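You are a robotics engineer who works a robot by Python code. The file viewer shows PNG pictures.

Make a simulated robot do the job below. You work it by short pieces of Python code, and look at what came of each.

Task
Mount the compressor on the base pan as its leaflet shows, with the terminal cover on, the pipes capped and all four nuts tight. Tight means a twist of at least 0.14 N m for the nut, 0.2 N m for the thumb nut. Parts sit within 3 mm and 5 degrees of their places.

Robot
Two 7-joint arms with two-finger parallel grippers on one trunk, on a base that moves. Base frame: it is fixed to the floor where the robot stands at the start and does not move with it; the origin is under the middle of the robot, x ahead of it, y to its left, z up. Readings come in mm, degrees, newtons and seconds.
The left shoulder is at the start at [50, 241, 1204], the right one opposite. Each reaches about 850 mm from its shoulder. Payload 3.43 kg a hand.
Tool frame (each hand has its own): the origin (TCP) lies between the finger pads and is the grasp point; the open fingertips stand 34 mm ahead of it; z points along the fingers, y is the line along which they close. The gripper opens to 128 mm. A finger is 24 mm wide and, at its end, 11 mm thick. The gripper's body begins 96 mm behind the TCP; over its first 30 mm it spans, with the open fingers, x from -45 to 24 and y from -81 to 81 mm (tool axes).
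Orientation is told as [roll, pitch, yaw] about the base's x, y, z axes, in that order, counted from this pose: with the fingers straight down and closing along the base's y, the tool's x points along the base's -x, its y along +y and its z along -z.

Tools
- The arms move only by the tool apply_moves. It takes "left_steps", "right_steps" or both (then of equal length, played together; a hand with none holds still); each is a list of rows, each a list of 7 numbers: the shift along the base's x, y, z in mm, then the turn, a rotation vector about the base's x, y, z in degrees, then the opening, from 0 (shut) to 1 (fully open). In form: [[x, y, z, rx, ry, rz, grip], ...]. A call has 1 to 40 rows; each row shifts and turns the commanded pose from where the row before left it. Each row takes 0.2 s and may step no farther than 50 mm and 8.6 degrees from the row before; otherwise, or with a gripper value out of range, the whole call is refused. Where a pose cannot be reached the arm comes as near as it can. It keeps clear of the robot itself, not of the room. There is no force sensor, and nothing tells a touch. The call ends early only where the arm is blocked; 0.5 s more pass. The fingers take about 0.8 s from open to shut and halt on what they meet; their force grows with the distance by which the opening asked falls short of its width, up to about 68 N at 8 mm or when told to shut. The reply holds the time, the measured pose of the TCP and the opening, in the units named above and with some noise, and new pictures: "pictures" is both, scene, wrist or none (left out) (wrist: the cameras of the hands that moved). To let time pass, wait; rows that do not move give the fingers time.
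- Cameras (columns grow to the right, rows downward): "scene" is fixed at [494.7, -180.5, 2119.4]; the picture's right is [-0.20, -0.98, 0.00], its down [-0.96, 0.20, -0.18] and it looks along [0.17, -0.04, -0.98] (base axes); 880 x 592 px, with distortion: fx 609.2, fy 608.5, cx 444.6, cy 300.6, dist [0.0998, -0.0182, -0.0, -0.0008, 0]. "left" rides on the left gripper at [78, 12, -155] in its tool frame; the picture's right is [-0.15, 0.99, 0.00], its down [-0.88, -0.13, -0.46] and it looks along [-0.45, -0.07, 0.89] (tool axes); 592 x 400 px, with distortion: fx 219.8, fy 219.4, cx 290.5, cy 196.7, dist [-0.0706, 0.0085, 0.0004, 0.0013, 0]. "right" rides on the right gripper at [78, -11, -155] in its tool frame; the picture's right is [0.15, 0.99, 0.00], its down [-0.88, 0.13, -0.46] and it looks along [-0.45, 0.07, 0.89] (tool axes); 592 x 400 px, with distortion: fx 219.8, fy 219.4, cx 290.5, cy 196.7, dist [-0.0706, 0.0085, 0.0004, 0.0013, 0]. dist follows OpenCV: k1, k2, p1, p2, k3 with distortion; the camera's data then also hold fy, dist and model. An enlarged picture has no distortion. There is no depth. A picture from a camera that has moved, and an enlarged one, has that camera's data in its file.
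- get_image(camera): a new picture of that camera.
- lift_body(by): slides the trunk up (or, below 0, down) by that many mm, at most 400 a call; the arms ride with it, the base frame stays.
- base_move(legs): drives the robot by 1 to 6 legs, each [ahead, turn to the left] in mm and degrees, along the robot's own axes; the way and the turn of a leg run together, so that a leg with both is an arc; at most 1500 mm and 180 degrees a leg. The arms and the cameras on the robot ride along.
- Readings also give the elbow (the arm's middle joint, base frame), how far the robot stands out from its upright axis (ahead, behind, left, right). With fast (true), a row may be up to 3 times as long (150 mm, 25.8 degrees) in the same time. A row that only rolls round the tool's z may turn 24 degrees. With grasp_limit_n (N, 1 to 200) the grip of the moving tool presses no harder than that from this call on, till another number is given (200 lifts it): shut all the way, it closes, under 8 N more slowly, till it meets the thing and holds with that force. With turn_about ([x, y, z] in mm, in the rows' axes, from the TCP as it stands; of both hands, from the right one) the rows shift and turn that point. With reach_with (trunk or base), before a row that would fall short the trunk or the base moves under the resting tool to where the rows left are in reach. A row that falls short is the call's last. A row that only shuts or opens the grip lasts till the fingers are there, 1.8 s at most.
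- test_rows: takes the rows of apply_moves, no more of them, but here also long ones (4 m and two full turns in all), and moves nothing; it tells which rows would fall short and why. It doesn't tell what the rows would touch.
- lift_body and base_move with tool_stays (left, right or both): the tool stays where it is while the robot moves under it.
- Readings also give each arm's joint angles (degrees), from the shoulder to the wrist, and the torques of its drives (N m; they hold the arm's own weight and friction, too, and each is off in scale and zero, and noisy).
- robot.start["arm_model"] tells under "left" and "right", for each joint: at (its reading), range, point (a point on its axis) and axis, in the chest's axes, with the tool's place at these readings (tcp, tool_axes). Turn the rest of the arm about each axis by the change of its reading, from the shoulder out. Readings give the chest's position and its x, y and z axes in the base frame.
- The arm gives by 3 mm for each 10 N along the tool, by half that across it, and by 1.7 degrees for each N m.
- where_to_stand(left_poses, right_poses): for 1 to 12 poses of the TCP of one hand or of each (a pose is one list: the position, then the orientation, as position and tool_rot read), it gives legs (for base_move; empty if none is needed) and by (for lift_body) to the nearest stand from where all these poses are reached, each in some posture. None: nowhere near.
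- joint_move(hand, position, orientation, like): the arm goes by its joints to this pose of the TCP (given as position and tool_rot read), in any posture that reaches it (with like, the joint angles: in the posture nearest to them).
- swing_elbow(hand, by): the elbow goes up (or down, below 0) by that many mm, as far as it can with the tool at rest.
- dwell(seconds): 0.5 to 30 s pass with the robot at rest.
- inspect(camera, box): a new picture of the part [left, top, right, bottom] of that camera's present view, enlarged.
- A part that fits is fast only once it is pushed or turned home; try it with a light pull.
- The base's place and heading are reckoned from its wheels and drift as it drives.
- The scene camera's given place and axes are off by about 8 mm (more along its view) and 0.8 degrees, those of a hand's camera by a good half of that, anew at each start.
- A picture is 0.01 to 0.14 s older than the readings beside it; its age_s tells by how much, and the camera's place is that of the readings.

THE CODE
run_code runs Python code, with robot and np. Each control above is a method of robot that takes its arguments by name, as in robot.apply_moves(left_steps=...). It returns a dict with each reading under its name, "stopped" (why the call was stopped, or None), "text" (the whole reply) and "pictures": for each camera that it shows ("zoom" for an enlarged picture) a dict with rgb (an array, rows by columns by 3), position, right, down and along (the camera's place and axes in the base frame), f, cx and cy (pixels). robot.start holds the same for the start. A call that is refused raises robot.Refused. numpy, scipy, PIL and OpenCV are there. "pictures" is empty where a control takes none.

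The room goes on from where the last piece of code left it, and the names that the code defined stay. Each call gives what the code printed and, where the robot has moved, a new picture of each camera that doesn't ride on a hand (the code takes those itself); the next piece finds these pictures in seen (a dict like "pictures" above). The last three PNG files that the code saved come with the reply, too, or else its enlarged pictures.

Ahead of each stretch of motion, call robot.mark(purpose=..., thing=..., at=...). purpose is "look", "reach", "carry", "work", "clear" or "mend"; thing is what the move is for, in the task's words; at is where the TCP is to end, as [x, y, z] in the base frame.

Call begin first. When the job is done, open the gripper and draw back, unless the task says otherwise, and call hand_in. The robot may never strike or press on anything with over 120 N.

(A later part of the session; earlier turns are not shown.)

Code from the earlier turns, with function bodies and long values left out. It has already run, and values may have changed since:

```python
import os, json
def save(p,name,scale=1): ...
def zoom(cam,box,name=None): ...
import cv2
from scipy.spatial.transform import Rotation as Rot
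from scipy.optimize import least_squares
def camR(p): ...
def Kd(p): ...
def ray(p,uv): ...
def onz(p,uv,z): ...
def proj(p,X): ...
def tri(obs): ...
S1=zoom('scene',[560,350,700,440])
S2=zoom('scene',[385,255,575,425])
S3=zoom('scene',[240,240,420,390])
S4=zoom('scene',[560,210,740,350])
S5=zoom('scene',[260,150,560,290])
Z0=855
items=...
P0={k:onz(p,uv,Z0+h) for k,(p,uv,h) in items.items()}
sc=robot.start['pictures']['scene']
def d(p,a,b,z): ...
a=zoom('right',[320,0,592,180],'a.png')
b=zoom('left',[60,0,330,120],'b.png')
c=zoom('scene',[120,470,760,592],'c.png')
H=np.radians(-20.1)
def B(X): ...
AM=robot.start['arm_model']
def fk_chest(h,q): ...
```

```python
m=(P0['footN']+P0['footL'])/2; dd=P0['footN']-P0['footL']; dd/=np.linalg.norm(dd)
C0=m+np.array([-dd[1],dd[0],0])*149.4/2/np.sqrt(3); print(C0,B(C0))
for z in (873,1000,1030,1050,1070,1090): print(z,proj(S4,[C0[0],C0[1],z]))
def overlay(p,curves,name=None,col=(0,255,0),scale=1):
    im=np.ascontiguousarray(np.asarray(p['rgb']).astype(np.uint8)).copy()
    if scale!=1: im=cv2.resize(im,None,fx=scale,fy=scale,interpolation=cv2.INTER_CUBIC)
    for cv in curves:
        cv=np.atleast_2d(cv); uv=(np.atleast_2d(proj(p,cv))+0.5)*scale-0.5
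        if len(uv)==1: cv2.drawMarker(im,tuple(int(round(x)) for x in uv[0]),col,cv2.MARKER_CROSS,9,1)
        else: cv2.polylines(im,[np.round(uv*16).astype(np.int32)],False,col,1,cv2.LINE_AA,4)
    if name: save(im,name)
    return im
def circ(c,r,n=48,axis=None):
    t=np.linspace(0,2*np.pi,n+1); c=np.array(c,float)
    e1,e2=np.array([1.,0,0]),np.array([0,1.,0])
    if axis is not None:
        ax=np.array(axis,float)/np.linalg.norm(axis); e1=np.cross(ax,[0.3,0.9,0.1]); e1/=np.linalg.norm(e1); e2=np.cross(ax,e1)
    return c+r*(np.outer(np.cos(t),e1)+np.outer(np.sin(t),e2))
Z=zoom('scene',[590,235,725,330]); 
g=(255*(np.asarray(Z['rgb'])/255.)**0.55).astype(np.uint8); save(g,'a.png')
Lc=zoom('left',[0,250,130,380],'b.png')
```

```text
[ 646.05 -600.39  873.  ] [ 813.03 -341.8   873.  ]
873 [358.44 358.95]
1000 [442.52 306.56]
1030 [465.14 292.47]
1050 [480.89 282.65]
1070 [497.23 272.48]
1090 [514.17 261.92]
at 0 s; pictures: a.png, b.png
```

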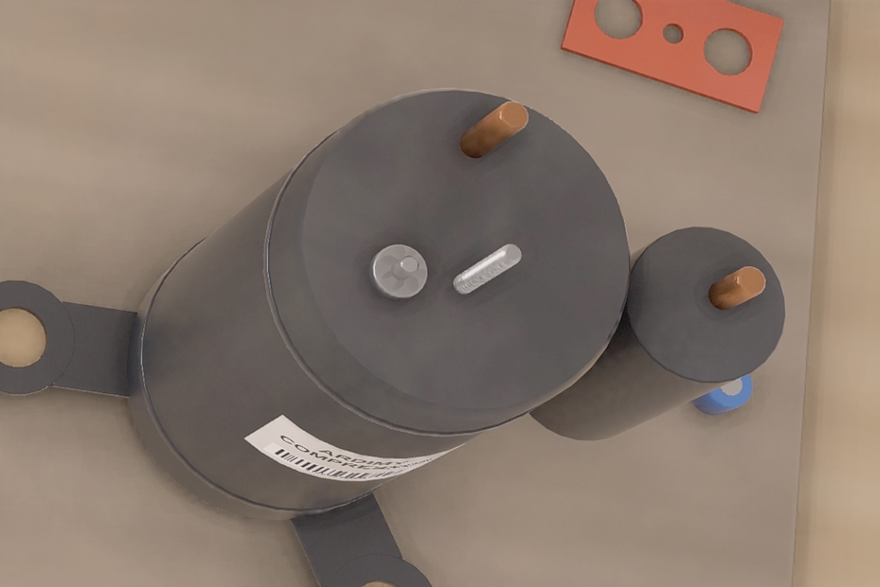

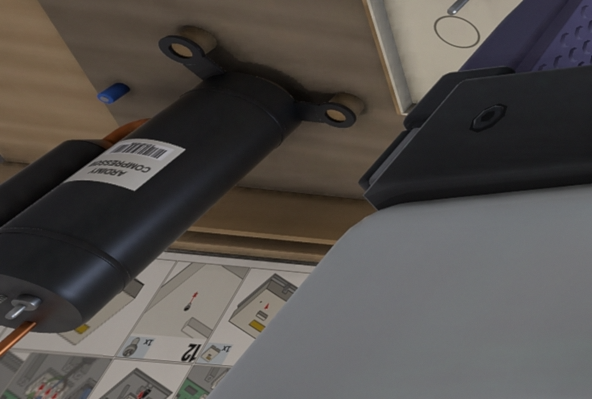

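```python
def iB(X):
    X=np.array(X,float); return np.array([X[0]*np.cos(H)-X[1]*np.sin(H),X[0]*np.sin(H)+X[1]*np.cos(H),*X[2:]])
def fit_circle_z(p,uvs,z):
    Q=np.array([onz(p,uv,z)[:2] for uv in uvs]); A=np.c_[2*Q,np.ones(len(Q))]; s=np.linalg.lstsq(A,(Q**2).sum(1),rcond=None)[0]
    r=np.sqrt(s[2]+s[0]**2+s[1]**2); return np.array([s[0],s[1],z]),r,np.abs(np.linalg.norm(Q-s[:2],axis=1)-r).max()
for z in (1050,1060,1070):
    c_,r_,e_=fit_circle_z(Z,[(629,250),(302,240),(470,90),(350,368),(590,140),(600,340)],z); print('top',B(c_),r_,e_)
    print('  stud',B(onz(Z,(463,284),z)),'pipe',B(onz(Z,(474,144),z)),'term',B(onz(Z,(400,271),z+4)))
for z in (1030,1040):
    c_,r_,e_=fit_circle_z(Z,[(265,250),(300,360),(350,410),(440,436),(285,180)],z); print('band',B(c_),r_,e_)
for z in (1010,1020,1030):
    c_,r_,e_=fit_circle_z(Z,[(628,303),(785,305),(700,227),(710,382)],z); print('acc',B(c_),r_,e_)
for z in (1090,1100): print('studtop',B(onz(Z,(511,254),z)),'pipetop',B(onz(Z,(513,117),z)))
save(overlay(Z,[circ([*C0[:2],1060],46),circ([*C0[:2],873],46),circ([*C0[:2],1035],47)]),'a.png')
```

```text
top [ 817.89 -344.68 1050.  ] 48.05258227304758 2.094476292301195
  stud [ 806.99 -345.37 1050.  ] pipe [ 848.99 -345.   1050.  ] term [ 807.11 -325.8  1054.  ]
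top [ 815.17 -341.45 1060.  ] 47.60324075188828 2.0748907649692896
  stud [ 804.36 -342.13 1060.  ] pipe [ 845.98 -341.76 1060.  ] term [ 804.47 -322.73 1064.  ]
top [ 812.45 -338.22 1070.  ] 47.15389923072337 2.0553052376470475
  stud [ 801.74 -338.9  1070.  ] pipe [ 842.96 -338.53 1070.  ] term [ 801.84 -319.67 1074.  ]
band [ 816.21 -343.86 1030.  ] 50.700902519847176 0.4675313978983766
band [ 813.56 -340.7  1040.  ] 50.23550044053722 0.4632397566499691
acc [ 821.95 -430.96 1010.  ] 23.59092770758473 0.10595619662292677
acc [ 819.28 -427.07 1020.  ] 23.37828188364731 0.1050011200307992
acc [ 816.62 -423.19 1030.  ] 23.165636059721113 0.10404604346301483
studtop [ 806.97 -344.93 1090.  ] pipetop [ 846.3  -342.23 1090.  ]
studtop [ 804.25 -341.57 1100.  ] pipetop [ 843.2 -338.9 1100. ]
at 0 s; pictures: a.png
```

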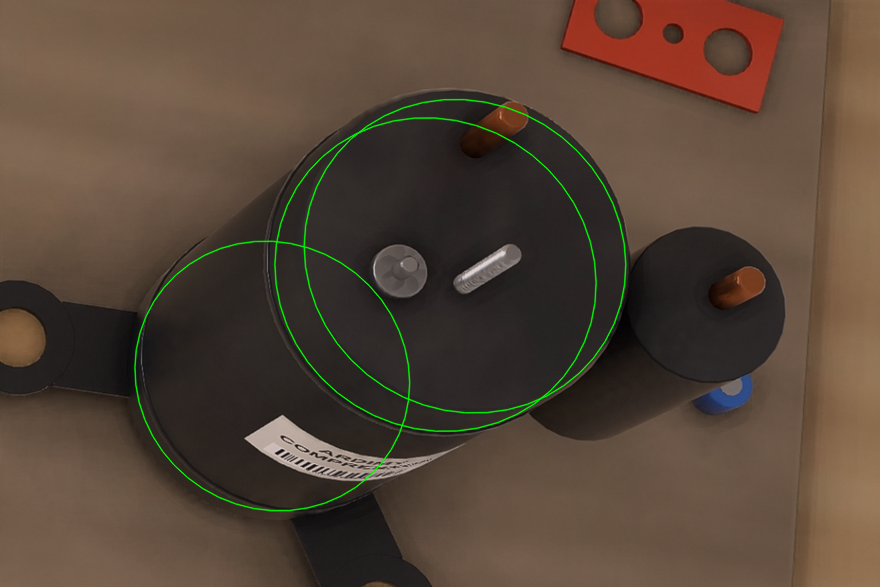

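```python
R0m=np.diag([-1.,1,-1])
def RPY(r,p,y): return Rot.from_euler('xyz',[r,p,y],degrees=True).as_matrix()@R0m
def toRPY(R): return Rot.from_matrix(R@R0m).as_euler('xyz',degrees=True)
def Rz(a): return Rot.from_euler('z',a,degrees=True).as_matrix()
def rodr(a,t):
    K=np.array([[0,-a[2],a[1]],[a[2],0,-a[0]],[-a[1],a[0],0]]); return np.eye(3)+np.sin(t)*K+(1-np.cos(t))*K@K
_M={h:(np.array(AM[h]['point']),np.array(AM[h]['axis'])/np.linalg.norm(AM[h]['axis'],axis=1)[:,None],np.array(AM[h]['at']),np.array(AM[h]['tcp']),np.array(AM[h]['tool_axes']).T,np.array(AM[h]['range'])) for h in AM}
def fk_chest(h,q):
    Pp,Aa,at,tcp,TA,_=_M[h]; R=np.eye(3); t=np.zeros(3); pts=[]; axs=[]
    for i in range(7):
        p=Pp[i];a=Aa[i]; pts.append(R@p+t); axs.append(R@a)
        Ri=rodr(a,np.radians(q[i]-at[i])); t=R@(p-Ri@p)+t; R=R@Ri
    return R@tcp+t,R@TA,np.array(pts),np.array(axs)
def ik(h,p,R,q0,iters=80,center=0.0):
    rg=_M[h][5]; q=np.array(q0,float); mid=rg.mean(1); hw=(rg[:,1]-rg[:,0])/2
    for it in range(iters):
        pp,RR,pts,axs=fk_chest(h,q)
        e=np.r_[(p-pp)/300,Rot.from_matrix(R@RR.T).as_rotvec()]
        J=np.vstack([np.cross(axs,pp-pts).T/300,axs.T])
        Jp=J.T@np.linalg.inv(J@J.T+1e-4*np.eye(6))
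        dq=Jp@e
        if center and it<iters-12:
            x=(q-mid)/hw; g=-center*np.sign(x)*np.abs(x)**7
            dq=dq+(np.eye(7)-Jp@J)@g
        n=np.abs(dq).max()
        if n>0.3: dq*=0.3/n
        q=np.clip(q+np.degrees(dq),rg[:,0],rg[:,1])
        if not center and np.linalg.norm(e)<1e-5: break
    pp,RR,pts,axs=fk_chest(h,q)
    err=np.linalg.norm(np.r_[(p-pp),300*Rot.from_matrix(R@RR.T).as_rotvec()])
    return q,err,float(np.min(np.minimum(q-rg[:,0],rg[:,1]-q))),pts
QN=[80,50,-60,90,90,-80,0]
def chk(h,tip,psi,tau,u0,v0,zc=1203,seed=QN):
    R=RPY(0,-tau,psi); p=np.array(tip,float)-34*R[:,2]-[u0,v0,zc]
    best=None
    for j7 in (0,100,-100):
        q,err,mg,pts=ik(h,p,R,list(seed[:6])+[j7],center=0.3)
        if best is None or (err>1,-mg)<(best[1]>1,-best[2]): best=(q,err,mg,pts)
    q,err,mg,pts=best
    return 'err %.0f mg %.0f q %s elbow %s wrist %s'%(err,mg,np.round(q).astype(int),np.round(pts[3]).astype(int),np.round(pts[5]).astype(int))
T=[('left','gromA',(742,264,860),0,0),('left','nut1',(983,357,856),0,30),('left','wash2',(592,383,856),0,25),('left','white',(605,221,858),0,0),
('left','studF',(751,-82,880),-30,0),('left','studN',(601,-81,880),-45,0),('left','top',(666,-38,1072),-45,0),
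('left','L-60',(676,48,892),-150,30),('left','L0',(676,48,892),-90,30),('left','L+60',(676,48,892),-30,30),
('left','N-60',(601,-81,892),-30,30),('left','N0',(601,-81,892),30,30),
('right','gromB',(979,-45,860),20,30),('right','wash3',(923,-14,856),20,25),('right','gasket',(956,-472,856),0,25),('right','cap1',(572,-332,858),0,0),('right','comp',(813,-342,1010),0,0),('right','comp2',(676,-38,1060),0,0),
('right','N-60',(601,-81,892),-30,30),('right','N0',(601,-81,892),30,30),('right','N+30',(601,-81,892),60,30),
('right','F-30',(751,-82,892),120,30),('right','F0',(751,-82,892),150,30),('right','F+30',(751,-82,892),180,30),('right','F+60',(751,-82,892),210,30),('left','F+60',(751,-82,892),210,30),('left','F+30',(751,-82,892),180,30)]
for h,n,tip,psi,tau in T: print(h,n,chk(h,tip,psi,tau,280,-40))
```

```text
left gromA err 0 mg 32 q [ 80  57 -90 100  83 -83  43] elbow [231 492 -32] wrist [462 304 -73]
left nut1 err 0 mg 56 q [ 68  44 -70  58  67 -56  15] elbow [272 442 -83] wrist [ 568  397 -113]
left wash2 err 0 mg 6 q [ 42 113 -80 138  51 -35  49] elbow [-15 535  78] wrist [ 198  423 -102]
left white err 0 mg 12 q [ 72  68 -87 132  76 -84  64] elbow [178 521 -41] wrist [325 261 -75]
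left studF err 0 mg 26 q [ 87   3 -96  74  89 -83  42] elbow [360 235 -17] wrist [471 -42 -53]
left studN err 0 mg 29 q [  90    6 -100  107   87  -80   57] elbow [360 252  -1] wrist [321 -41 -53]
left top err 0 mg 26 q [117  14 -95  97 116 -89  36] elbow [324 296 136] wrist [386   2 139]
left L-60 err 0 mg 27 q [ 81  31 -90  85 112 -88 -98] elbow [322 385 -44] wrist [513 155 -77]
left L0 err 0 mg 27 q [ 61  52 -70 117  88 -68 -32] elbow [232 475 -94] wrist [396 223 -77]
left L+60 err 0 mg 6 q [ 65  47 -83 138  44 -79  61] elbow [255 455 -94] wrist [279 156 -77]
left N-60 err 0 mg 10 q [  86   11 -105  134   46  -85   98] elbow [357 281 -27] wrist [204  27 -77]
left N0 err 0 mg 7 q [  95  -16 -107  108   76  -98  154] elbow [343 140  20] wrist [ 204 -108  -77]
right gromB err 0 mg 28 q [ 73   5 -80  52  57 -60  30] elbow [ 349 -251  -85] wrist [ 572  -51 -109]
right wash3 err 0 mg 28 q [ 74   5 -83  61  58 -67  39] elbow [ 350 -248  -82] wrist [ 536  -13 -102]
right gasket err 0 mg 54 q [ 69  47 -70  57  72 -61   9] elbow [ 263 -454  -76] wrist [ 562 -432 -102]
right cap1 err 0 mg 6 q [ 62  78 -79 138  74 -84  60] elbow [ 127 -540  -36] wrist [ 292 -292  -75]
right comp err 0 mg 23 q [ 106   46 -102   80  101  -92   33] elbow [ 272 -450   61] wrist [ 533 -302   77]
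right comp2 err 0 mg 27 q [115  13 -96  95 114 -88  80] elbow [ 329 -291  128] wrist [396   2 127]
right N-60 err 0 mg 13 q [  97   -3 -110  125   73  -97  159] elbow [ 357 -208   32] wrist [204  26 -77]
right N0 err 16 mg 0 q [  77   32 -102  144   39  -87   87] elbow [ 317 -387  -64] wrist [ 213 -106  -81]
right N+30 err 0 mg 1 q [ 62  48 -82 143  51 -71  34] elbow [ 248 -457 -104] wrist [ 254 -158  -77]
right F-30 err 0 mg 34 q [ 74  28 -79  77 105 -81 -74] elbow [ 324 -369  -72] wrist [ 539 -159  -77]
right F0 err 0 mg 21 q [  82   14  -90   55  113  -94 -109] elbow [ 353 -294  -44] wrist [ 588 -110  -77]
right F+30 err 0 mg 10 q [  84   -3  -98   34  111 -105 -142] elbow [ 357 -204  -33] wrist [606 -42 -77]
right F+60 err 0 mg 1 q [  84  -15 -101   24  101 -111 -171] elbow [ 343 -144  -33] wrist [588  25 -77]
left F+60 err 0 mg 21 q [  81   -1  -87   41  110  -94 -107] elbow [356 214 -49] wrist [588  25 -77]
left F+30 err 28 mg 7 q [  82  -15  -87   19  100 -108 -141] elbow [341 140 -39] wrist [598 -14 -70]
at 0 s; pictures: none, as the robot has not moved
```

```python
def drive_end(legs,x=-1.9,y=-3.5,h=-0.3):
    for d_,t_ in legs:
        t=np.radians(t_); ch=d_*(np.sin(t/2)/(t/2) if abs(t)>1e-9 else 1); a=np.radians(h)+t/2
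        x+=ch*np.cos(a); y+=ch*np.sin(a); h+=t_
    return np.array([x,y,h])
goal=np.r_[iB([265,-30]),-20.1]
s=least_squares(lambda v:drive_end([[70,v[0]],[v[1],v[2]]])-goal,[-40,200,20]).x
legs=[[70,float(s[0])],[float(s[1]),float(s[2])]]; print(legs,goal)
robot.mark(purpose='reach',thing='the bench with the compressor parts',at=[float(x) for x in iB([611,109,1116])])
r=robot.base_move(legs=legs); print(r['text'])
```

```text
[[70, -36.09305900209851], [199.44253173542563, 16.293059002098502]] [ 238.55 -119.24  -20.1 ]
time: 3.6
left_position: [614.7, -102.5, 1115.6]
left_tool_rot: [0.1, 0.0, -20.0]
left_finger_gap: 128.0
left_joint angles: [109.5, 40.4, -82.0, 118.6, 113.3, -100.5, 81.4]
left_joint torques: [7.69, -0.65, 7.11, -1.76, 0.05, -0.1, -0.01]
left_elbow: [653.2, 189.2, 1289.9]
right_position: [325.6, -613.1, 1088.0]
right_tool_rot: [0.0, -0.1, -20.1]
right_finger_gap: 127.8
right_joint angles: [60.6, 111.7, -41.7, 128.0, -68.8, 99.3, -157.5]
right_joint torques: [2.4, 7.79, 6.33, -2.64, 0.04, 0.03, -0.03]
right_elbow: [30.0, -608.3, 1267.2]
trunk travel left (down, up): [-375.0, 26.0]
robot x, y, heading: [242.0, -114.0, -20.2]
stands out: [391.0, 280.0, 489.0, 601.0]
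chest position: [242.4, -115.2, 1203.4]
chest axes: [[0.9392, -0.3435, -0.0005], [0.3435, 0.9392, -0.0001], [0.0005, -0.0001, 1.0]]
at 4 s; pictures: scene
```

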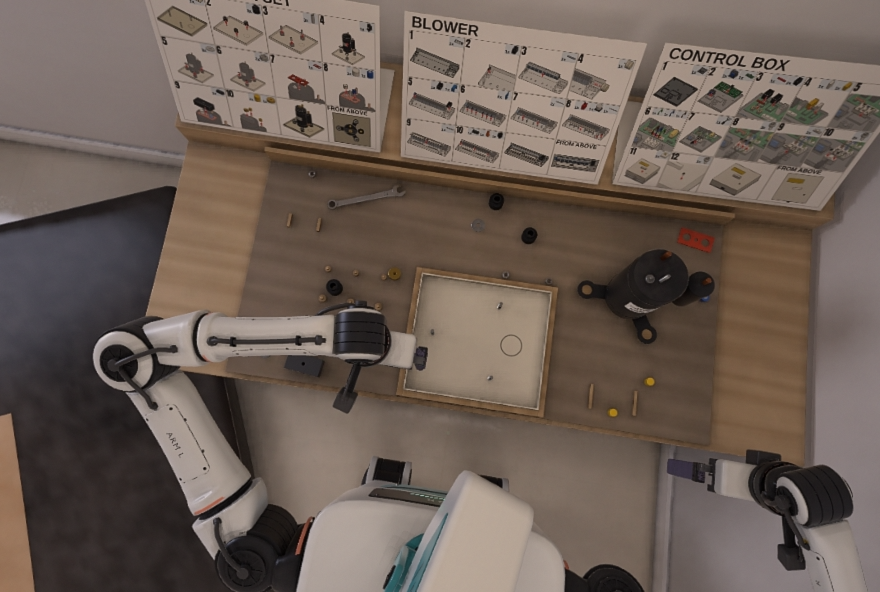

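```python
RB=Rz(20.1)   # base -> bench axes
def toB(p):
    q=dict(p)
    for k in ('position','right','down','along'): q[k]=RB@np.array(p[k],float)
    return q
rs=[robot.get_image(camera='left') for i in range(6)]
print([k for k in rs[0]]); print(rs[0]['text'])
for r_ in rs: print(r_['pictures']['left']['position'],r_['pictures']['left']['along']*100, r_.get('left_position'),r_.get('left_tool_rot'))
l=rs[-1]['pictures']['left']; save(l,'a.png',2)
rr=robot.get_image(camera='right')['pictures']['right']; save(rr,'b.png',2)
zoom('scene',[300,280,450,420],'c.png')
print(open('now.json').read()[:1500]); print(os.listdir('pics')[-5:])
```

```text
['stopped', 'text', 'taken', 'pictures']
taken
[ 545.8  -66.2 1271.1] [ 40.11 -21.83 -88.96] None None
[ 545.8  -66.2 1271.1] [ 40.11 -21.83 -88.96] None None
[ 545.8  -66.2 1271.1] [ 40.11 -21.83 -88.96] None None
[ 545.8  -66.2 1271.1] [ 40.11 -21.83 -88.96] None None
[ 545.8  -66.2 1271.1] [ 40.11 -21.83 -88.96] None None
[ 545.8  -66.2 1271.1] [ 40.11 -21.83 -88.96] None None
{"scene": "pics/032_scene"}
['019_zoom.png', '026_zoom.png', '005_zoom.json', '001_scene.json', '000_right.json']
at 4 s; pictures: a.png, b.png, c.png
```

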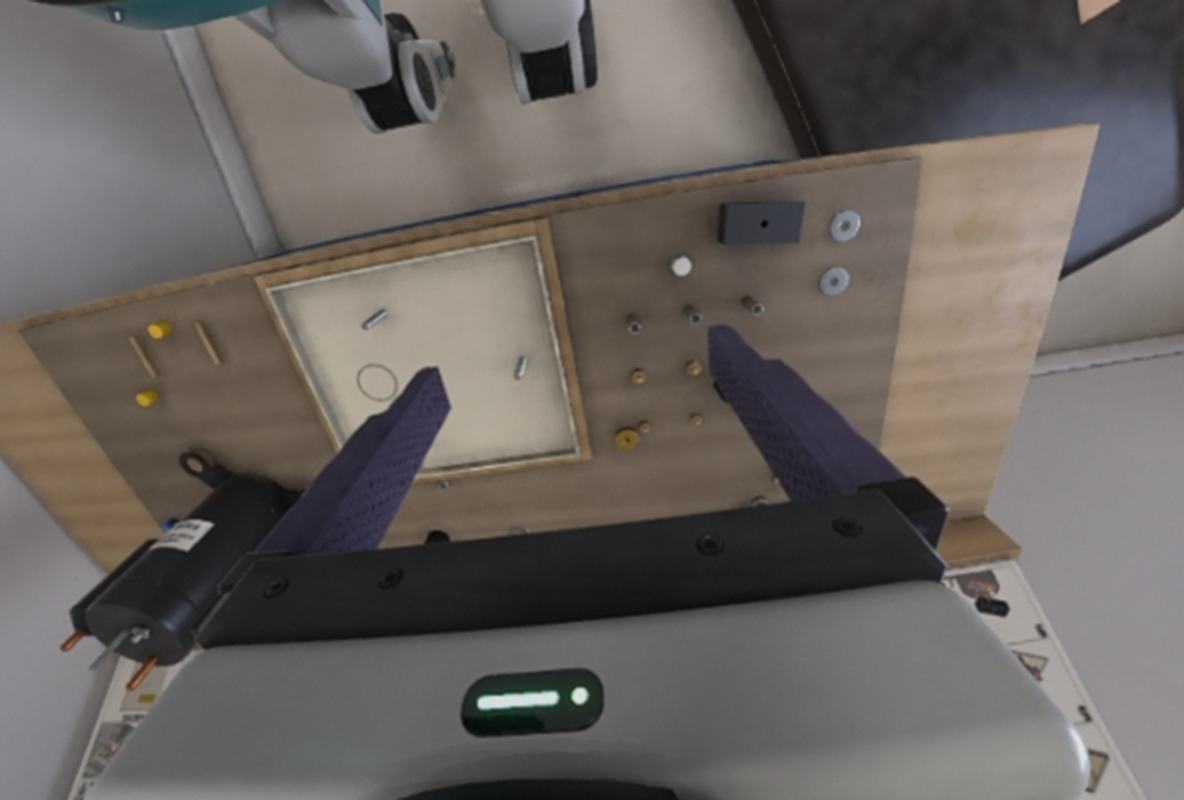

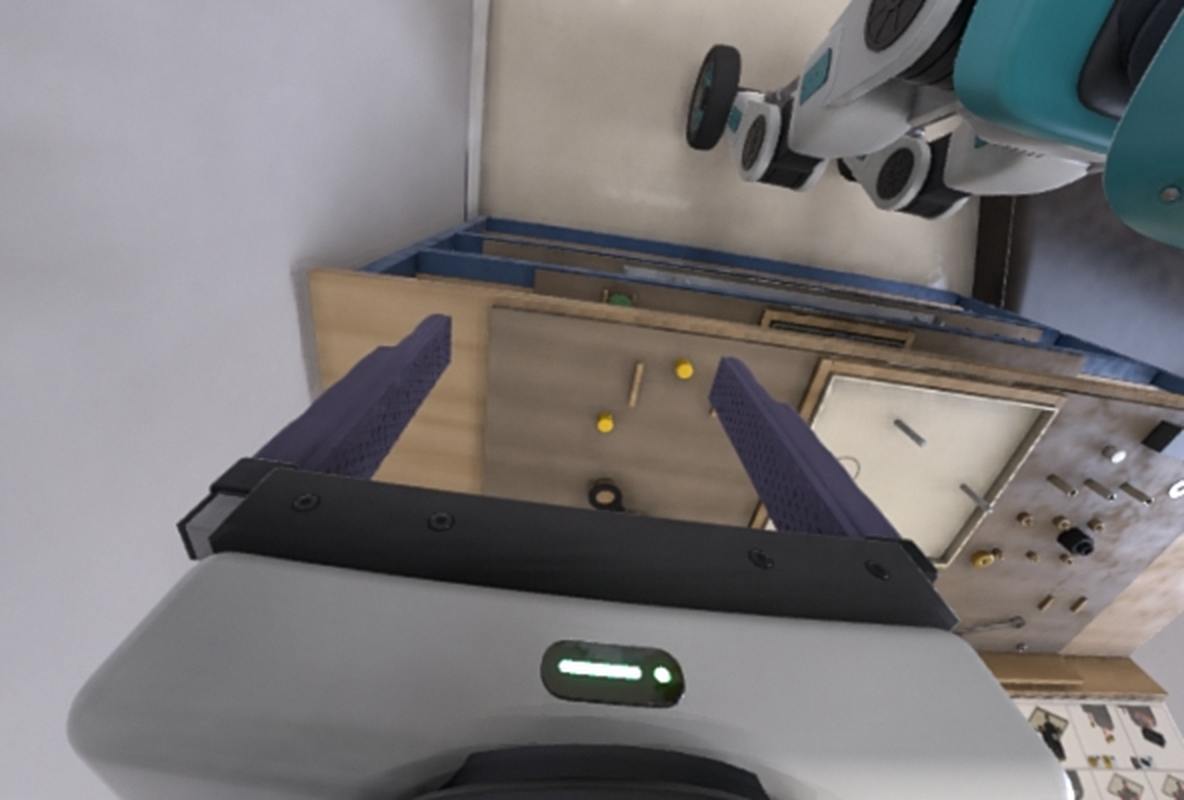

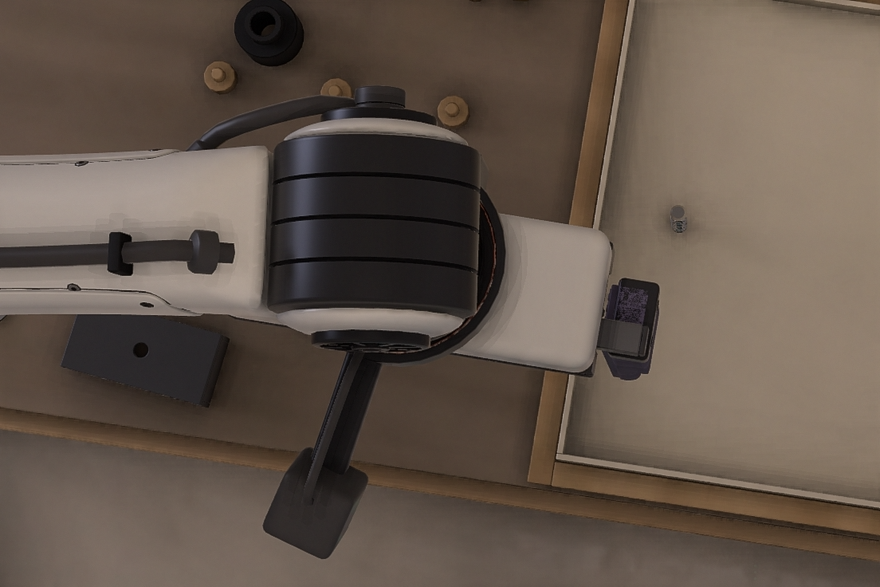

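```python
lib=r'''
from scipy import ndimage as ndi
from PIL import ImageDraw
ST={'stop':0}; CORR={'left':np.zeros(6),'right':np.zeros(6),'scene':np.zeros(6)}
MEAS={}; LOG=[]
def upd(r):
    ST['stop']+=1; ST['r']=r
    for h in ('left','right'):
        MEAS[h]=(RB@np.array(r[h+'_position'],float),RB@RPY(*r[h+'_tool_rot']),r[h+'_finger_gap'])
    ST['full']={}
def cal(p,corr=None):
    c=CORR[p['cam']] if corr is None else corr
    q=dict(p); R=p['R0']
    q['position']=p['p0']+R@c[:3]; R2=R@Rot.from_rotvec(np.radians(c[3:])).as_matrix()
    q['right'],q['down'],q['along']=R2.T
    return q
def wrap(p,cam):
    q=toB(p); q['cam']=cam; q['p0']=q['position'].copy(); q['R0']=camR(q); q['stop']=ST['stop']
    if cam in MEAS: q['tool']=MEAS[cam]
    return cal(q)
def full(cam):
    if cam not in ST['full']: ST['full'][cam]=wrap(robot.get_image(camera=cam)['pictures'][cam],cam)
    return cal(ST['full'][cam])
def look(cam,X,mag=6):
    f=full(cam); Hh,W=f['rgb'].shape[:2]; uv=proj(f,X); w,h=W/mag/2,Hh/mag/2
    u=min(max(uv[0],w),W-w); v=min(max(uv[1],h),Hh-h)
    z=robot.inspect(camera=cam,box=[int(round(u-w)),int(round(v-h)),int(round(u+w)),int(round(v+h))])['pictures']['zoom']
    return wrap(z,cam)
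def rectify(p,X,half,res=0.1,E=None):
    n=int(round(half/res)); s=np.arange(-n,n+1)*res
    e1,e2=(np.array([0,-1.,0]),np.array([-1.,0,0])) if E is None else E   # picture right, down
    G=np.array(X,float)+s[None,:,None]*e1+s[:,None,None]*e2
    c=(G-p['position'])@camR(p); K,d_=Kd(p)
    x=c[...,0]/c[...,2]; y=c[...,1]/c[...,2]
    if np.any(d_):
        r2=x*x+y*y; k=1+d_[0]*r2+d_[1]*r2*r2
        x,y=x*k+2*d_[2]*x*y+d_[3]*(r2+2*x*x),y*k+d_[2]*(r2+2*y*y)+2*d_[3]*x*y
    im=cv2.remap(np.asarray(p['rgb']).astype(np.uint8),(K[0,0]*x+K[0,2]).astype(np.float32),(K[1,1]*y+K[1,2]).astype(np.float32),cv2.INTER_CUBIC,borderMode=cv2.BORDER_REPLICATE)
    return im,e1,e2,n
def gam(im,g=0.6): return (255*(np.asarray(im)/255.)**g).astype(np.uint8)
def fitc(p,X,r,srch=6,pol=0,dr=0.08,arc=None,E=None,fixr=False,label='',win=0.6,g=0.6):
    """circle on the plane through X. pol +1: brighter inside. arc: (a0,a1) list, degrees in the picture (0 right, 90 down)"""
    half=r*(1+dr)+srch+2; res=max(0.08,half/220)
    im,e1,e2,n=rectify(p,X,half,res,E); im=gam(im,g)
    f=ndi.gaussian_filter(im.astype(np.float32),(0.15/res+0.5,0.15/res+0.5,0))
    gy,gx=np.gradient(f,axis=(0,1))
    ang=np.arange(0,360,4.)
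    if arc: ang=np.concatenate([np.arange(a,b,3.) for a,b in arc])
    cs,sn=np.cos(np.radians(ang)),np.sin(np.radians(ang))
    def strength(ax,ay,c_,s_):
        v=ax*c_+ay*s_
        return np.sqrt((v**2).mean(-1)) if pol==0 else np.maximum(-pol*v.mean(-1),0)
    m=int(srch/res); best=(-1,)
    for rr in r*(1+np.arange(-dr,dr+1e-9,max(0.15/r,0.01))):
        acc=np.zeros((2*m+1,2*m+1))
        for c_,s_ in zip(cs[::2],sn[::2]):
            i=n+int(round(rr/res*s_)); j=n+int(round(rr/res*c_))
            acc+=np.sqrt(strength(gx[i-m:i+m+1,j-m:j+m+1],gy[i-m:i+m+1,j-m:j+m+1],c_,s_))
        k=np.unravel_index(acc.argmax(),acc.shape)
        if acc[k]>best[0]: best=(acc[k],n+k[1]-m,n+k[0]-m,rr/res)
    _,cx,cy,rr=best
    if fixr: rr=r/res
    for it in range(2):
        t=np.arange(-win/res,win/res+0.01,0.25)
        xs=cx+(rr+t[None,:])*cs[:,None]; ys=cy+(rr+t[None,:])*sn[:,None]
        ax=np.stack([ndi.map_coordinates(gx[...,k],[ys,xs],order=1) for k in range(3)],-1); ay=np.stack([ndi.map_coordinates(gy[...,k],[ys,xs],order=1) for k in range(3)],-1)
        S=strength(ax,ay,cs[:,None,None],sn[:,None,None]); k=S.argmax(1); w=S.max(1); ok=(k>0)&(k<len(t)-1)&(w>0.25*np.percentile(w,75))
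        px=xs[np.arange(len(k)),k][ok]; py=ys[np.arange(len(k)),k][ok]
        if ok.sum()<6: break
        s=least_squares(lambda v:np.r_[np.hypot(px-v[0],py-v[1])-v[2],(30 if fixr else 0.01)*(v[2]-rr)],[cx,cy,rr],loss='soft_l1' if fixr else 'cauchy',f_scale=0.1/res).x; cx,cy,rr=s
    C=np.array(X,float)+(cx-n)*res*e1+(cy-n)*res*e2
    sd=float(np.median(np.abs(np.hypot(px-cx,py-cy)-rr))*res) if ok.sum()>=6 else 9
    k=290/im.shape[0]; v=cv2.resize(im,(290,290),interpolation=cv2.INTER_AREA)
    for a in range(0,360,10): cv2.circle(v,(int(((cx+.5+rr*np.cos(np.radians(a)))*k-.5)*16),int(((cy+.5+rr*np.sin(np.radians(a)))*k-.5)*16)),10,(0,255,0),-1,cv2.LINE_AA,4)
    cv2.putText(v,label,(3,14),0,0.5,(255,255,0),1); TILES.append(v)
    return dict(C=C,r=rr*res,sd=sd,n=int(ok.sum()),uv=proj(p,C),p=p)
TILES=[]
def tiles(name='a.png',cols=4):
    T=list(TILES); TILES.clear()
    if not T: return
    cols=min(cols,len(T))
    while len(T)%cols: T.append(np.zeros_like(T[0]))
    save(np.vstack([np.hstack(T[i:i+cols]) for i in range(0,len(T),cols)]),name)
OBS=[]; LM={}; LR={}
def obs(cam,name,srch=3,mag=6,keep=True,**kw):
    X=LM[name]; r,k0=LR[name]; k=dict(k0); k.update(kw)
    p=look(cam,X,mag); f=fitc(p,X,r,srch=srch,label='%d %s %s'%(len(OBS),cam[0],name),**k)
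    print(len(OBS),cam,name,f['C'],'d',f['C'][:2]-X[:2],'r %.2f sd %.2f n %d'%(f['r'],f['sd'],f['n']))
    if keep: addobs(p,name,f['uv'])
    return f
def addobs(p,name,uv,sig=1.0):
    q={k:v for k,v in p.items() if k!='rgb'}; OBS.append(dict(p=q,name=name,uv=np.array(uv,float),sig=sig,on=True))
'''
exec(lib); open('lib1.py','w').write(lib)
upd(r)
for h in ('left','right'):
    f=full(h); print(h,MEAS[h][0],MEAS[h][1].T@(f['p0']-MEAS[h][0]),(MEAS[h][1].T@f['R0']).T.ravel()*100)
for k,rad,kw in [('wash1',14.7,{'pol':1}),('wash2',14.7,{'pol':1}),('wash3',14.7,{'pol':1}),('white',8.9,{'pol':1}),('circle',20.5,{'pol':1,'dr':0.04}),('cap1',8,{}),('cap2',8,{}),('thumb',3.2,{'dr':0.15}),('cover',3.7,{'pol':-1}),('footN',9.8,{'pol':1}),('footL',9.8,{'pol':1})]:
    LM[k]=B(P0[k]); LR[k]=(rad,kw)
SC={}
for k,Sx in [('wash1',S3),('wash2',S3),('wash3',S5),('white',S3),('circle',S2),('cap1',S1),('cap2',S1),('thumb',S3),('cover',S3),('footN',S4),('footL',S4)]:
    p=wrap(Sx,'scene'); f=fitc(p,LM[k],LR[k][0],srch=2,label='s '+k,**LR[k][1]); addobs(p,k,f['uv'],0.7); print(k,f['C'],f['r'],f['sd'])
tiles('a.png')
for k in ['wash1','wash2','white','circle','cap1','cap2','cover']:
    f=obs('left',k,srch=22,keep=False,mag=4)
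for k in ['cap1','cap2','footN','white']:
    f=obs('right',k,srch=25,keep=False,mag=4)
tiles('b.png')
```

```text
left [ 612.49  114.99 1115.6 ] [  77.16   10.82 -155.48] [-14.72  98.91   0.26 -88.   -12.97 -45.69 -45.16  -6.95  88.95]
right [ 516.47 -463.86 1088.  ] [  78.08  -12.27 -154.44] [ 14.74  98.91  -0.05 -88.16  13.11 -45.33 -44.83   6.72  89.13]
wash1 [646.45 376.09 857.  ] 14.739329269106806 0.08307870710934054
wash2 [592.51 383.29 857.  ] 14.735931460997383 0.09306373816929873
wash3 [923.81 -13.69 857.  ] 14.540618519400114 0.08830135977933283
white [605.47 221.3  870.  ] 8.315494039038452 0.037241921569419106
circle [ 676.53 -116.5   860.  ] 20.275226657791954 0.03552000857711914
cap1 [ 571.98 -332.39  875.  ] 7.527919101754719 0.022426548776612664
cap2 [ 644.22 -399.17  875.  ] 7.507884483726116 0.03884637933403269
thumb [791.64 146.59 863.  ] 3.2246431605956793 0.040520193956879495
cover [576.51 296.28 880.  ] 3.6218808645684444 0.02220746913319971
footN [ 738.47 -384.65  873.  ] 9.936822011237052 0.10487182244672226
footL [ 813.32 -255.39  873.  ] 9.992638427511885 0.10810556634580394
11 left wash1 [661.21 350.86 857.  ] d [ 14.81 -25.  ] r 13.90 sd 0.06 n 72
11 left wash2 [605.29 374.74 857.  ] d [12.89 -8.23] r 15.15 sd 0.18 n 58
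11 left white [624.96 203.67 870.  ] d [ 19.91 -16.94] r 7.90 sd 0.05 n 90
11 left circle [ 700.25 -116.93  860.  ] d [24.12 -0.34] r 19.50 sd 0.05 n 90
11 left cap1 [ 564.42 -325.96  875.  ] d [-7.48  5.96] r 7.27 sd 0.15 n 46
11 left cap2 [ 661.03 -377.62  875.  ] d [17.16 21.24] r 8.03 sd 0.21 n 49
11 left cover [595.73 273.36 880.  ] d [ 19.45 -22.58] r 3.28 sd 0.03 n 90
11 right cap1 [ 586.86 -357.57  875.  ] d [ 14.95 -25.65] r 7.05 sd 0.03 n 89
11 right cap2 [ 654.69 -419.93  875.  ] d [ 10.82 -21.06] r 7.02 sd 0.04 n 89
11 right footN [ 745.12 -404.12  873.  ] d [  6.78 -19.18] r 8.94 sd 0.17 n 78
11 right white [580.3  237.47 870.  ] d [-24.75  16.85] r 9.39 sd 0.08 n 20
at 4 s; pictures: a.png, b.png
```

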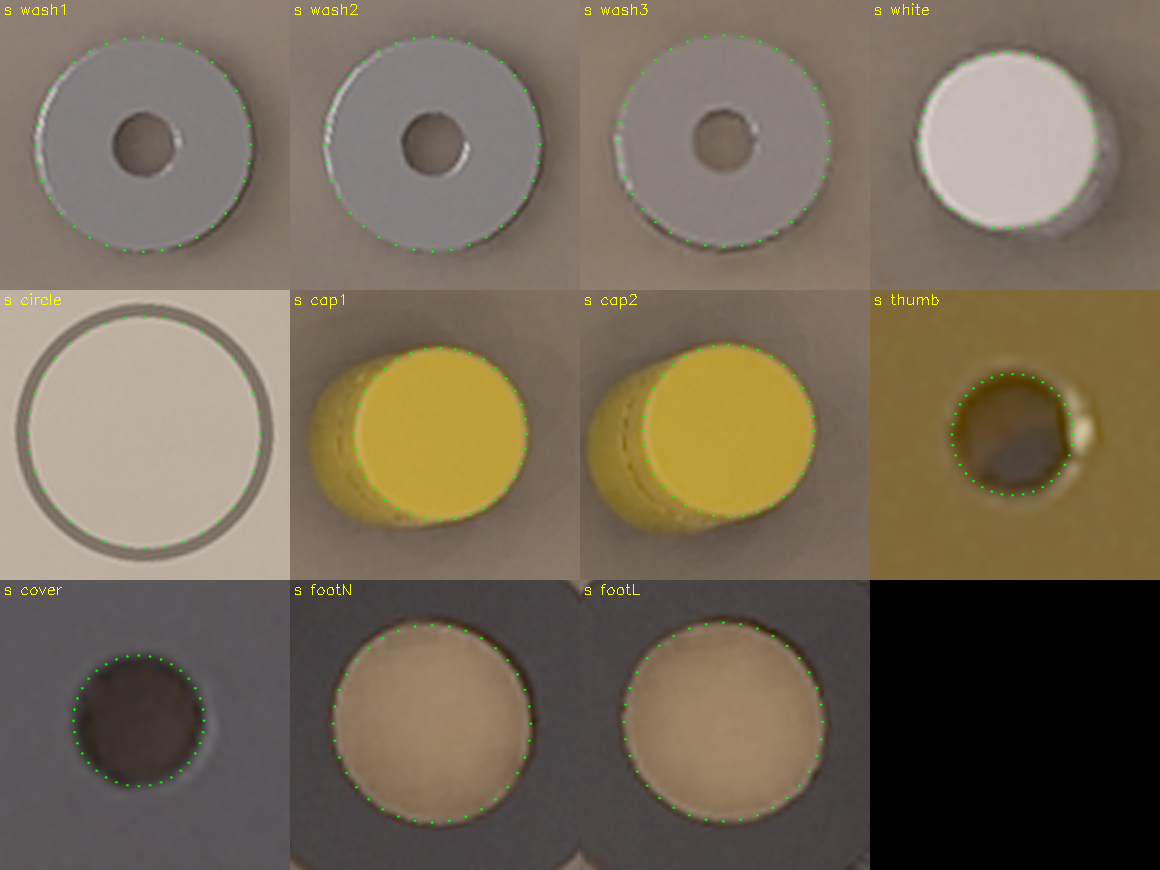

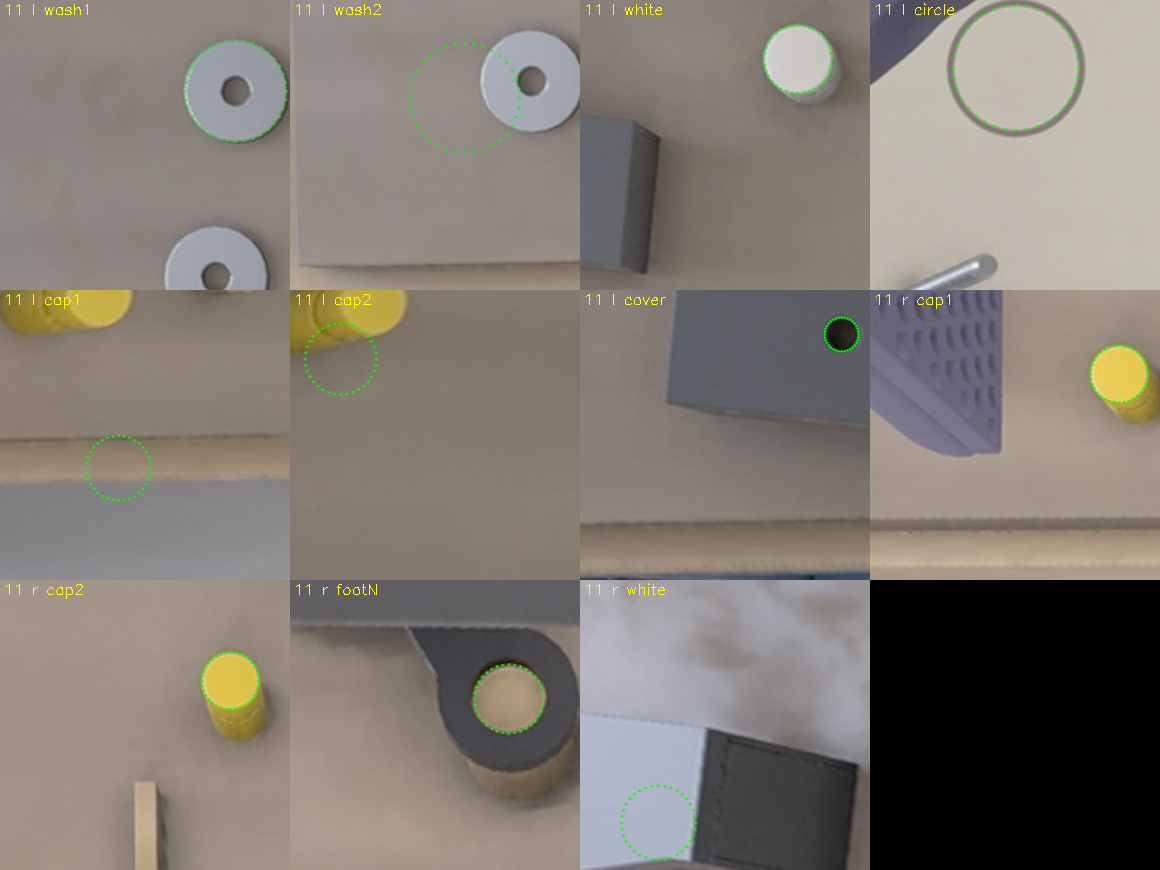

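```python
lib2=r'''
from scipy.sparse import lil_matrix
NOISE={}; TOOLLM={}; PRI=[]
def _pj(p,pos,R,X):
    c=(X-pos)@R; return np.array([p['f']*c[0]/c[2]+p['cx'],p['f']*c[1]/c[2]+p['cy']])
def rv(v):
    v=np.radians(v); t=np.linalg.norm(v); return np.eye(3) if t<1e-12 else rodr(v/t,t)
def BA(show=True,sp=0.5,sr=0.08,thr=2.5):
    O=[o for o in OBS if o['on']]
    names=sorted({o['name'] for o in O}); stops=sorted({(o['p']['cam'],o['p']['stop']) for o in O if o['p']['cam']!='scene'})
    cams=['left','right','scene']; ix={}; x0=[]
    for c in cams: ix[c]=len(x0); x0+=list(CORR[c])
    for s in stops: ix[s]=len(x0); x0+=list(NOISE.get(s,np.zeros(6)))
    for n in names: ix['#'+n]=len(x0); x0+=list(LM[n])
    x0=np.array(x0); L0={n:LM[n].copy() for n in names}
    def res(x):
        out=[]; pose={}
        for o in O:
            p=o['p']; c=p['cam']; key=(c,p['stop'])
            if key not in pose:
                k=x[ix[c]:ix[c]+6]; R=p['R0']; pos=p['p0']
                if c!='scene':
                    nz=x[ix[key]:ix[key]+6]; tcp=p['tool'][0]; Rn=rv(nz[3:]); pos=tcp+Rn@(pos-tcp)+nz[:3]; R=Rn@R
                pose[key]=(pos+R@k[:3],R@rv(k[3:]))
            i=ix['#'+o['name']]; out.append((_pj(p,*pose[key],x[i:i+3])-o['uv'])/o['sig'])
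        out=[np.concatenate(out)]; out[0]=out[0]/(1+(out[0]/3)**2)**0.25
        for c in cams: out.append(x[ix[c]:ix[c]+6]/(np.array([15,15,15,1,1,1.]) if c=='scene' else np.array([3,3,3,.4,.4,.4])))
        for s in stops: out.append(x[ix[s]:ix[s]+6]/np.array([sp]*3+[sr]*3))
        for n in names: out.append((x[ix['#'+n]:ix['#'+n]+3]-L0[n])/100)
        for f in PRI: out.append(np.atleast_1d(f(lambda n:x[ix['#'+n]:ix['#'+n]+3] if '#'+n in ix else LM[n],lambda c:x[ix[c]:ix[c]+6])))
        return np.concatenate(out)
    s=least_squares(res,x0,method='lm',max_nfev=20000); x=s.x
    cov=np.linalg.inv(s.jac.T@s.jac); sd=np.sqrt(np.diag(cov))
    for c in cams: CORR[c]=x[ix[c]:ix[c]+6].copy()
    for k in stops: NOISE[k]=x[ix[k]:ix[k]+6].copy()
    for n in names: LM[n]=x[ix['#'+n]:ix['#'+n]+3].copy()
    e=s.fun[:2*len(O)].reshape(-1,2); print('BA rms %.2f n %d'%(np.sqrt((e**2).mean()),len(O)))
    for o,ee in zip(O,e):
        if np.linalg.norm(ee)>thr: print('  big',[i for i,a in enumerate(OBS) if a is o][0],o['p']['cam'],o['p']['stop'],o['name'],ee)
    if show:
        for c in cams: print(c,CORR[c],sd[ix[c]:ix[c]+6])
        for n in (names if show is True else show): print(n,LM[n],sd[ix['#'+n]:ix['#'+n]+3])
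'''
exec(lib2); open('lib2.py','w').write(lib2)
def obs_at(cam,name,X,**kw):
    keep=LM[name].copy(); LM[name]=np.array(X,float)
    try: f=obs(cam,name,**kw)
    finally: LM[name]=keep
    return f
for k,X in dict(wash1=(661,350.5,857),wash2=(610,357,857),white=(625,203.7,870),circle=(700,-117,860),cover=(595.7,273.4,880),cap1=(601,-321,875),cap2=(672,-384,875)).items():
    obs_at('left',k,X,srch=6,dr=0.12)
for k,X in dict(cap1=(586.9,-357.6,875),cap2=(654.7,-420,875)).items(): obs_at('right',k,X,dr=0.1)
PRI.append(lambda L,C:[(L('wash1')[2]-L('wash2')[2])/0.1,(L('wash1')[2]-L('wash3')[2])/0.1,(L('cap1')[2]-L('cap2')[2])/0.1,(L('footN')[2]-L('footL')[2])/0.1])
BA(); tiles('a.png')
```

```text
11 left wash1 [661.41 351.06 857.  ] d [0.41 0.56] r 13.96 sd 0.06 n 90
12 left wash2 [610.04 356.4  857.  ] d [ 0.04 -0.6 ] r 13.92 sd 0.07 n 90
13 left white [625.03 203.78 870.  ] d [0.03 0.08] r 7.85 sd 0.03 n 89
14 left circle [ 700.29 -116.91  860.  ] d [0.29 0.09] r 19.45 sd 0.04 n 90
15 left cover [595.7  273.45 880.  ] d [0.   0.05] r 3.35 sd 0.05 n 86
16 left cap1 [ 603.65 -321.48  875.  ] d [ 2.65 -0.48] r 7.20 sd 0.08 n 90
17 left cap2 [ 673.88 -385.08  875.  ] d [ 1.88 -1.08] r 7.24 sd 0.07 n 88
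18 right cap1 [ 586.85 -357.44  875.  ] d [-0.05  0.16] r 7.03 sd 0.02 n 89
19 right cap2 [ 654.84 -419.85  875.  ] d [0.14 0.15] r 7.01 sd 0.03 n 90
BA rms 0.08 n 20
left [ 0.78 -1.33 -0.73  0.31  0.04  0.46] [2.87 2.62 2.57 0.3  0.29 0.31]
right [-0.86  0.98 -0.34 -0.2  -0.11 -0.15] [2.88 2.68 2.62 0.35 0.38 0.3 ]
scene [ 4.59 -4.03 16.3   0.71  0.4  -0.78] [11.06 11.72  7.49  0.55  0.48  0.31]
cap1 [ 601.4  -349.07  845.49] [3.41 3.43 5.06]
cap2 [ 675.58 -416.42  845.49] [3.86 3.78 5.06]
circle [ 704.28 -128.58  834.68] [3.52 3.11 4.63]
cover [597.84 287.06 851.75] [3.61 4.7  7.01]
footL [ 836.85 -260.99  879.7 ] [16.94 14.43 66.82]
footN [ 764.52 -389.45  879.7 ] [13.12 21.32 66.82]
thumb [810.88 135.46 866.08] [22.   11.45 97.02]
wash1 [667.5  367.57 831.53] [4.08 5.33 6.82]
wash2 [613.02 373.86 831.53] [3.88 5.37 6.82]
wash3 [953.79 -21.7  831.53] [5.4  3.68 6.82]
white [628.06 211.49 843.56] [3.56 4.07 6.85]
at 4 s; pictures: a.png
```

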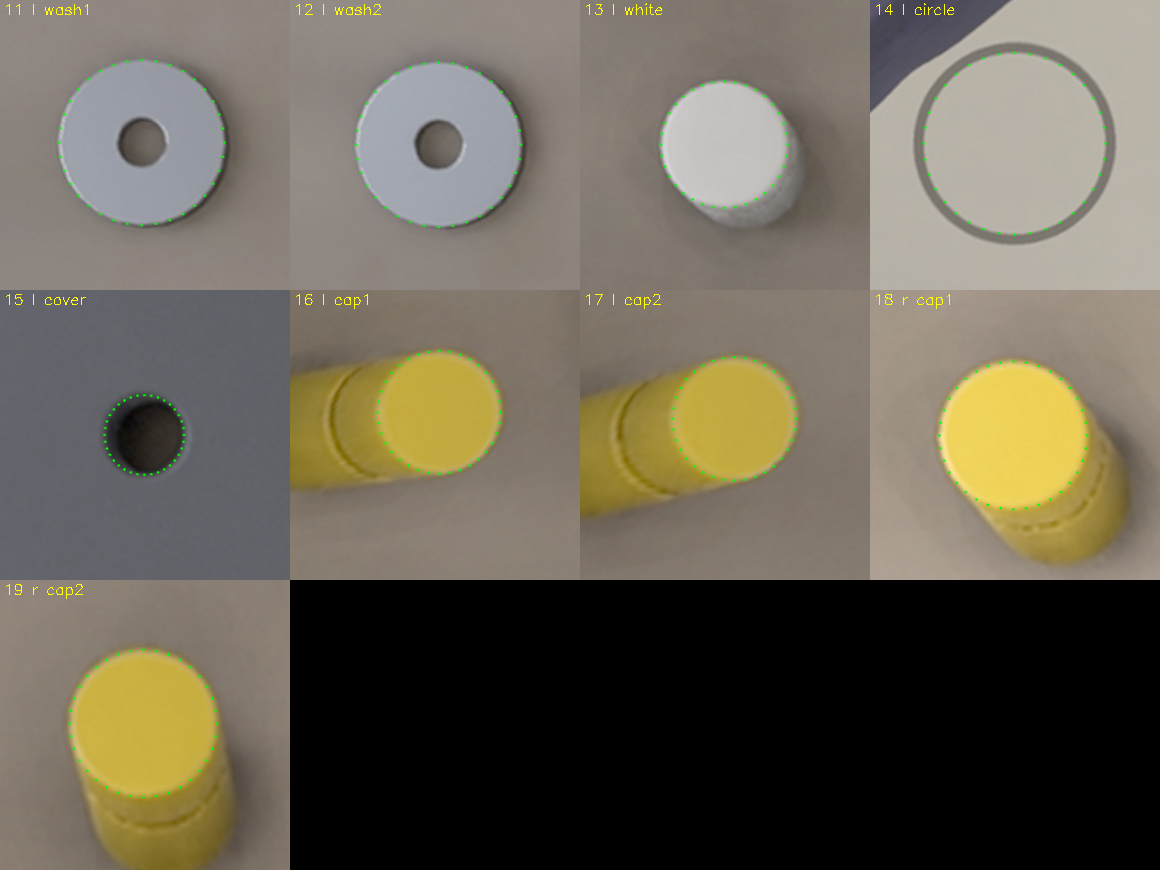

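```python
ZM=828
for k,(p,uv,h) in items.items():
    if k not in LM or k in('thumb','footN','footL'): LM[k]=onz(wrap(p,'scene'),uv,ZM+h)
for k in LM: print(k,LM[k],end='; ')
p1=look('right',LM['slv2']+[30,0,-15],5); p2=look('right',LM['gromA']+[0,-30,-15],6); p3=look('right',LM['studL']+[0,0,20],6); p4=look('right',LM['studN']+[0,0,20],6)
def mont(ps,name,cols=2,g=0.8):
    T=[gam(p['rgb'] if isinstance(p,dict) else p,g) for p in ps]; hh=max(t.shape[0] for t in T); ww=max(t.shape[1] for t in T)
    T=[np.pad(t,((0,hh-t.shape[0]),(0,ww-t.shape[1]),(0,0))) for t in T]
    cols=min(cols,len(T))
    while len(T)%cols: T.append(np.zeros_like(T[0]))
    save(np.vstack([np.hstack(T[i:i+cols]) for i in range(0,len(T),cols)]),name)
mont([p1,p2,p3,p4],'a.png')
def TP(h,x): return MEAS[h][0]+MEAS[h][1]@np.array(x,float)
FT={}
for h in ('left','right'):
    for s_ in (-1,1):
        p=look(h,TP(h,[0,s_*64,22]),6); FT[h,s_]=p
mont([overlay(FT[h,s_],[[TP(h,[x,s_*64,z]) for x,z in [(12,0),(12,34),(-12,34),(-12,0)]]]) for h in ('left','right') for s_ in (-1,1)],'b.png',g=0.6)
```

```text
wash1 [667.5  367.57 831.53]; wash2 [613.02 373.86 831.53]; wash3 [953.79 -21.7  831.53]; white [628.06 211.49 843.56]; circle [ 704.28 -128.58  834.68]; cap1 [ 601.4  -349.07  845.49]; cap2 [ 675.58 -416.42  845.49]; thumb [817.59 138.69 836.  ]; cover [597.84 287.06 851.75]; footN [ 770.74 -400.38  846.  ]; footL [ 844.88 -268.26  846.  ]; gromA [765.9  256.82 858.  ]; gromB [1010.53  -52.93  858.  ]; gromC [ 946.06 -133.66  858.  ]; slv1 [675.34 278.33 860.  ]; slv2 [675.85 218.59 860.  ]; slv3 [676.36 158.95 860.  ]; nut1 [1009.02  354.35  835.  ]; nut2 [852.86 -96.02 835.  ]; nut3 [ 853.8  -188.99  835.  ]; ring [948.17 298.78 833.  ]; jaw [1003.63  158.23  833.  ]; blue [ 867.11 -511.32  846.  ];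 gasket [ 994.25 -487.22  830.  ]; studL [701.37  37.86 833.  ]; studF [779.45 -92.94 833.  ]; studN [627.63 -93.39 833.  ]; studLt [702.63  38.2  876.  ]; studFt [780.08 -92.22 876.  ]; studNt [628.53 -93.85 876.  ]; pan_nl [577.96  77.39 846.  ]; pan_nr [ 581.77 -200.25  846.  ]; pan_fr [ 828.51 -197.03  846.  ]; pan_fl [825.31  81.03 846.  ]; peg1 [803.4  278.31 843.  ]; peg2 [804.56 218.98 843.  ]; peg3 [805.08 160.17 843.  ]; peg4 [739.52 278.3  843.  ]; peg5 [740.26 218.88 843.  ]; peg6 [741.01 159.57 843.  ];
at 4 s; pictures: a.png, b.png
```

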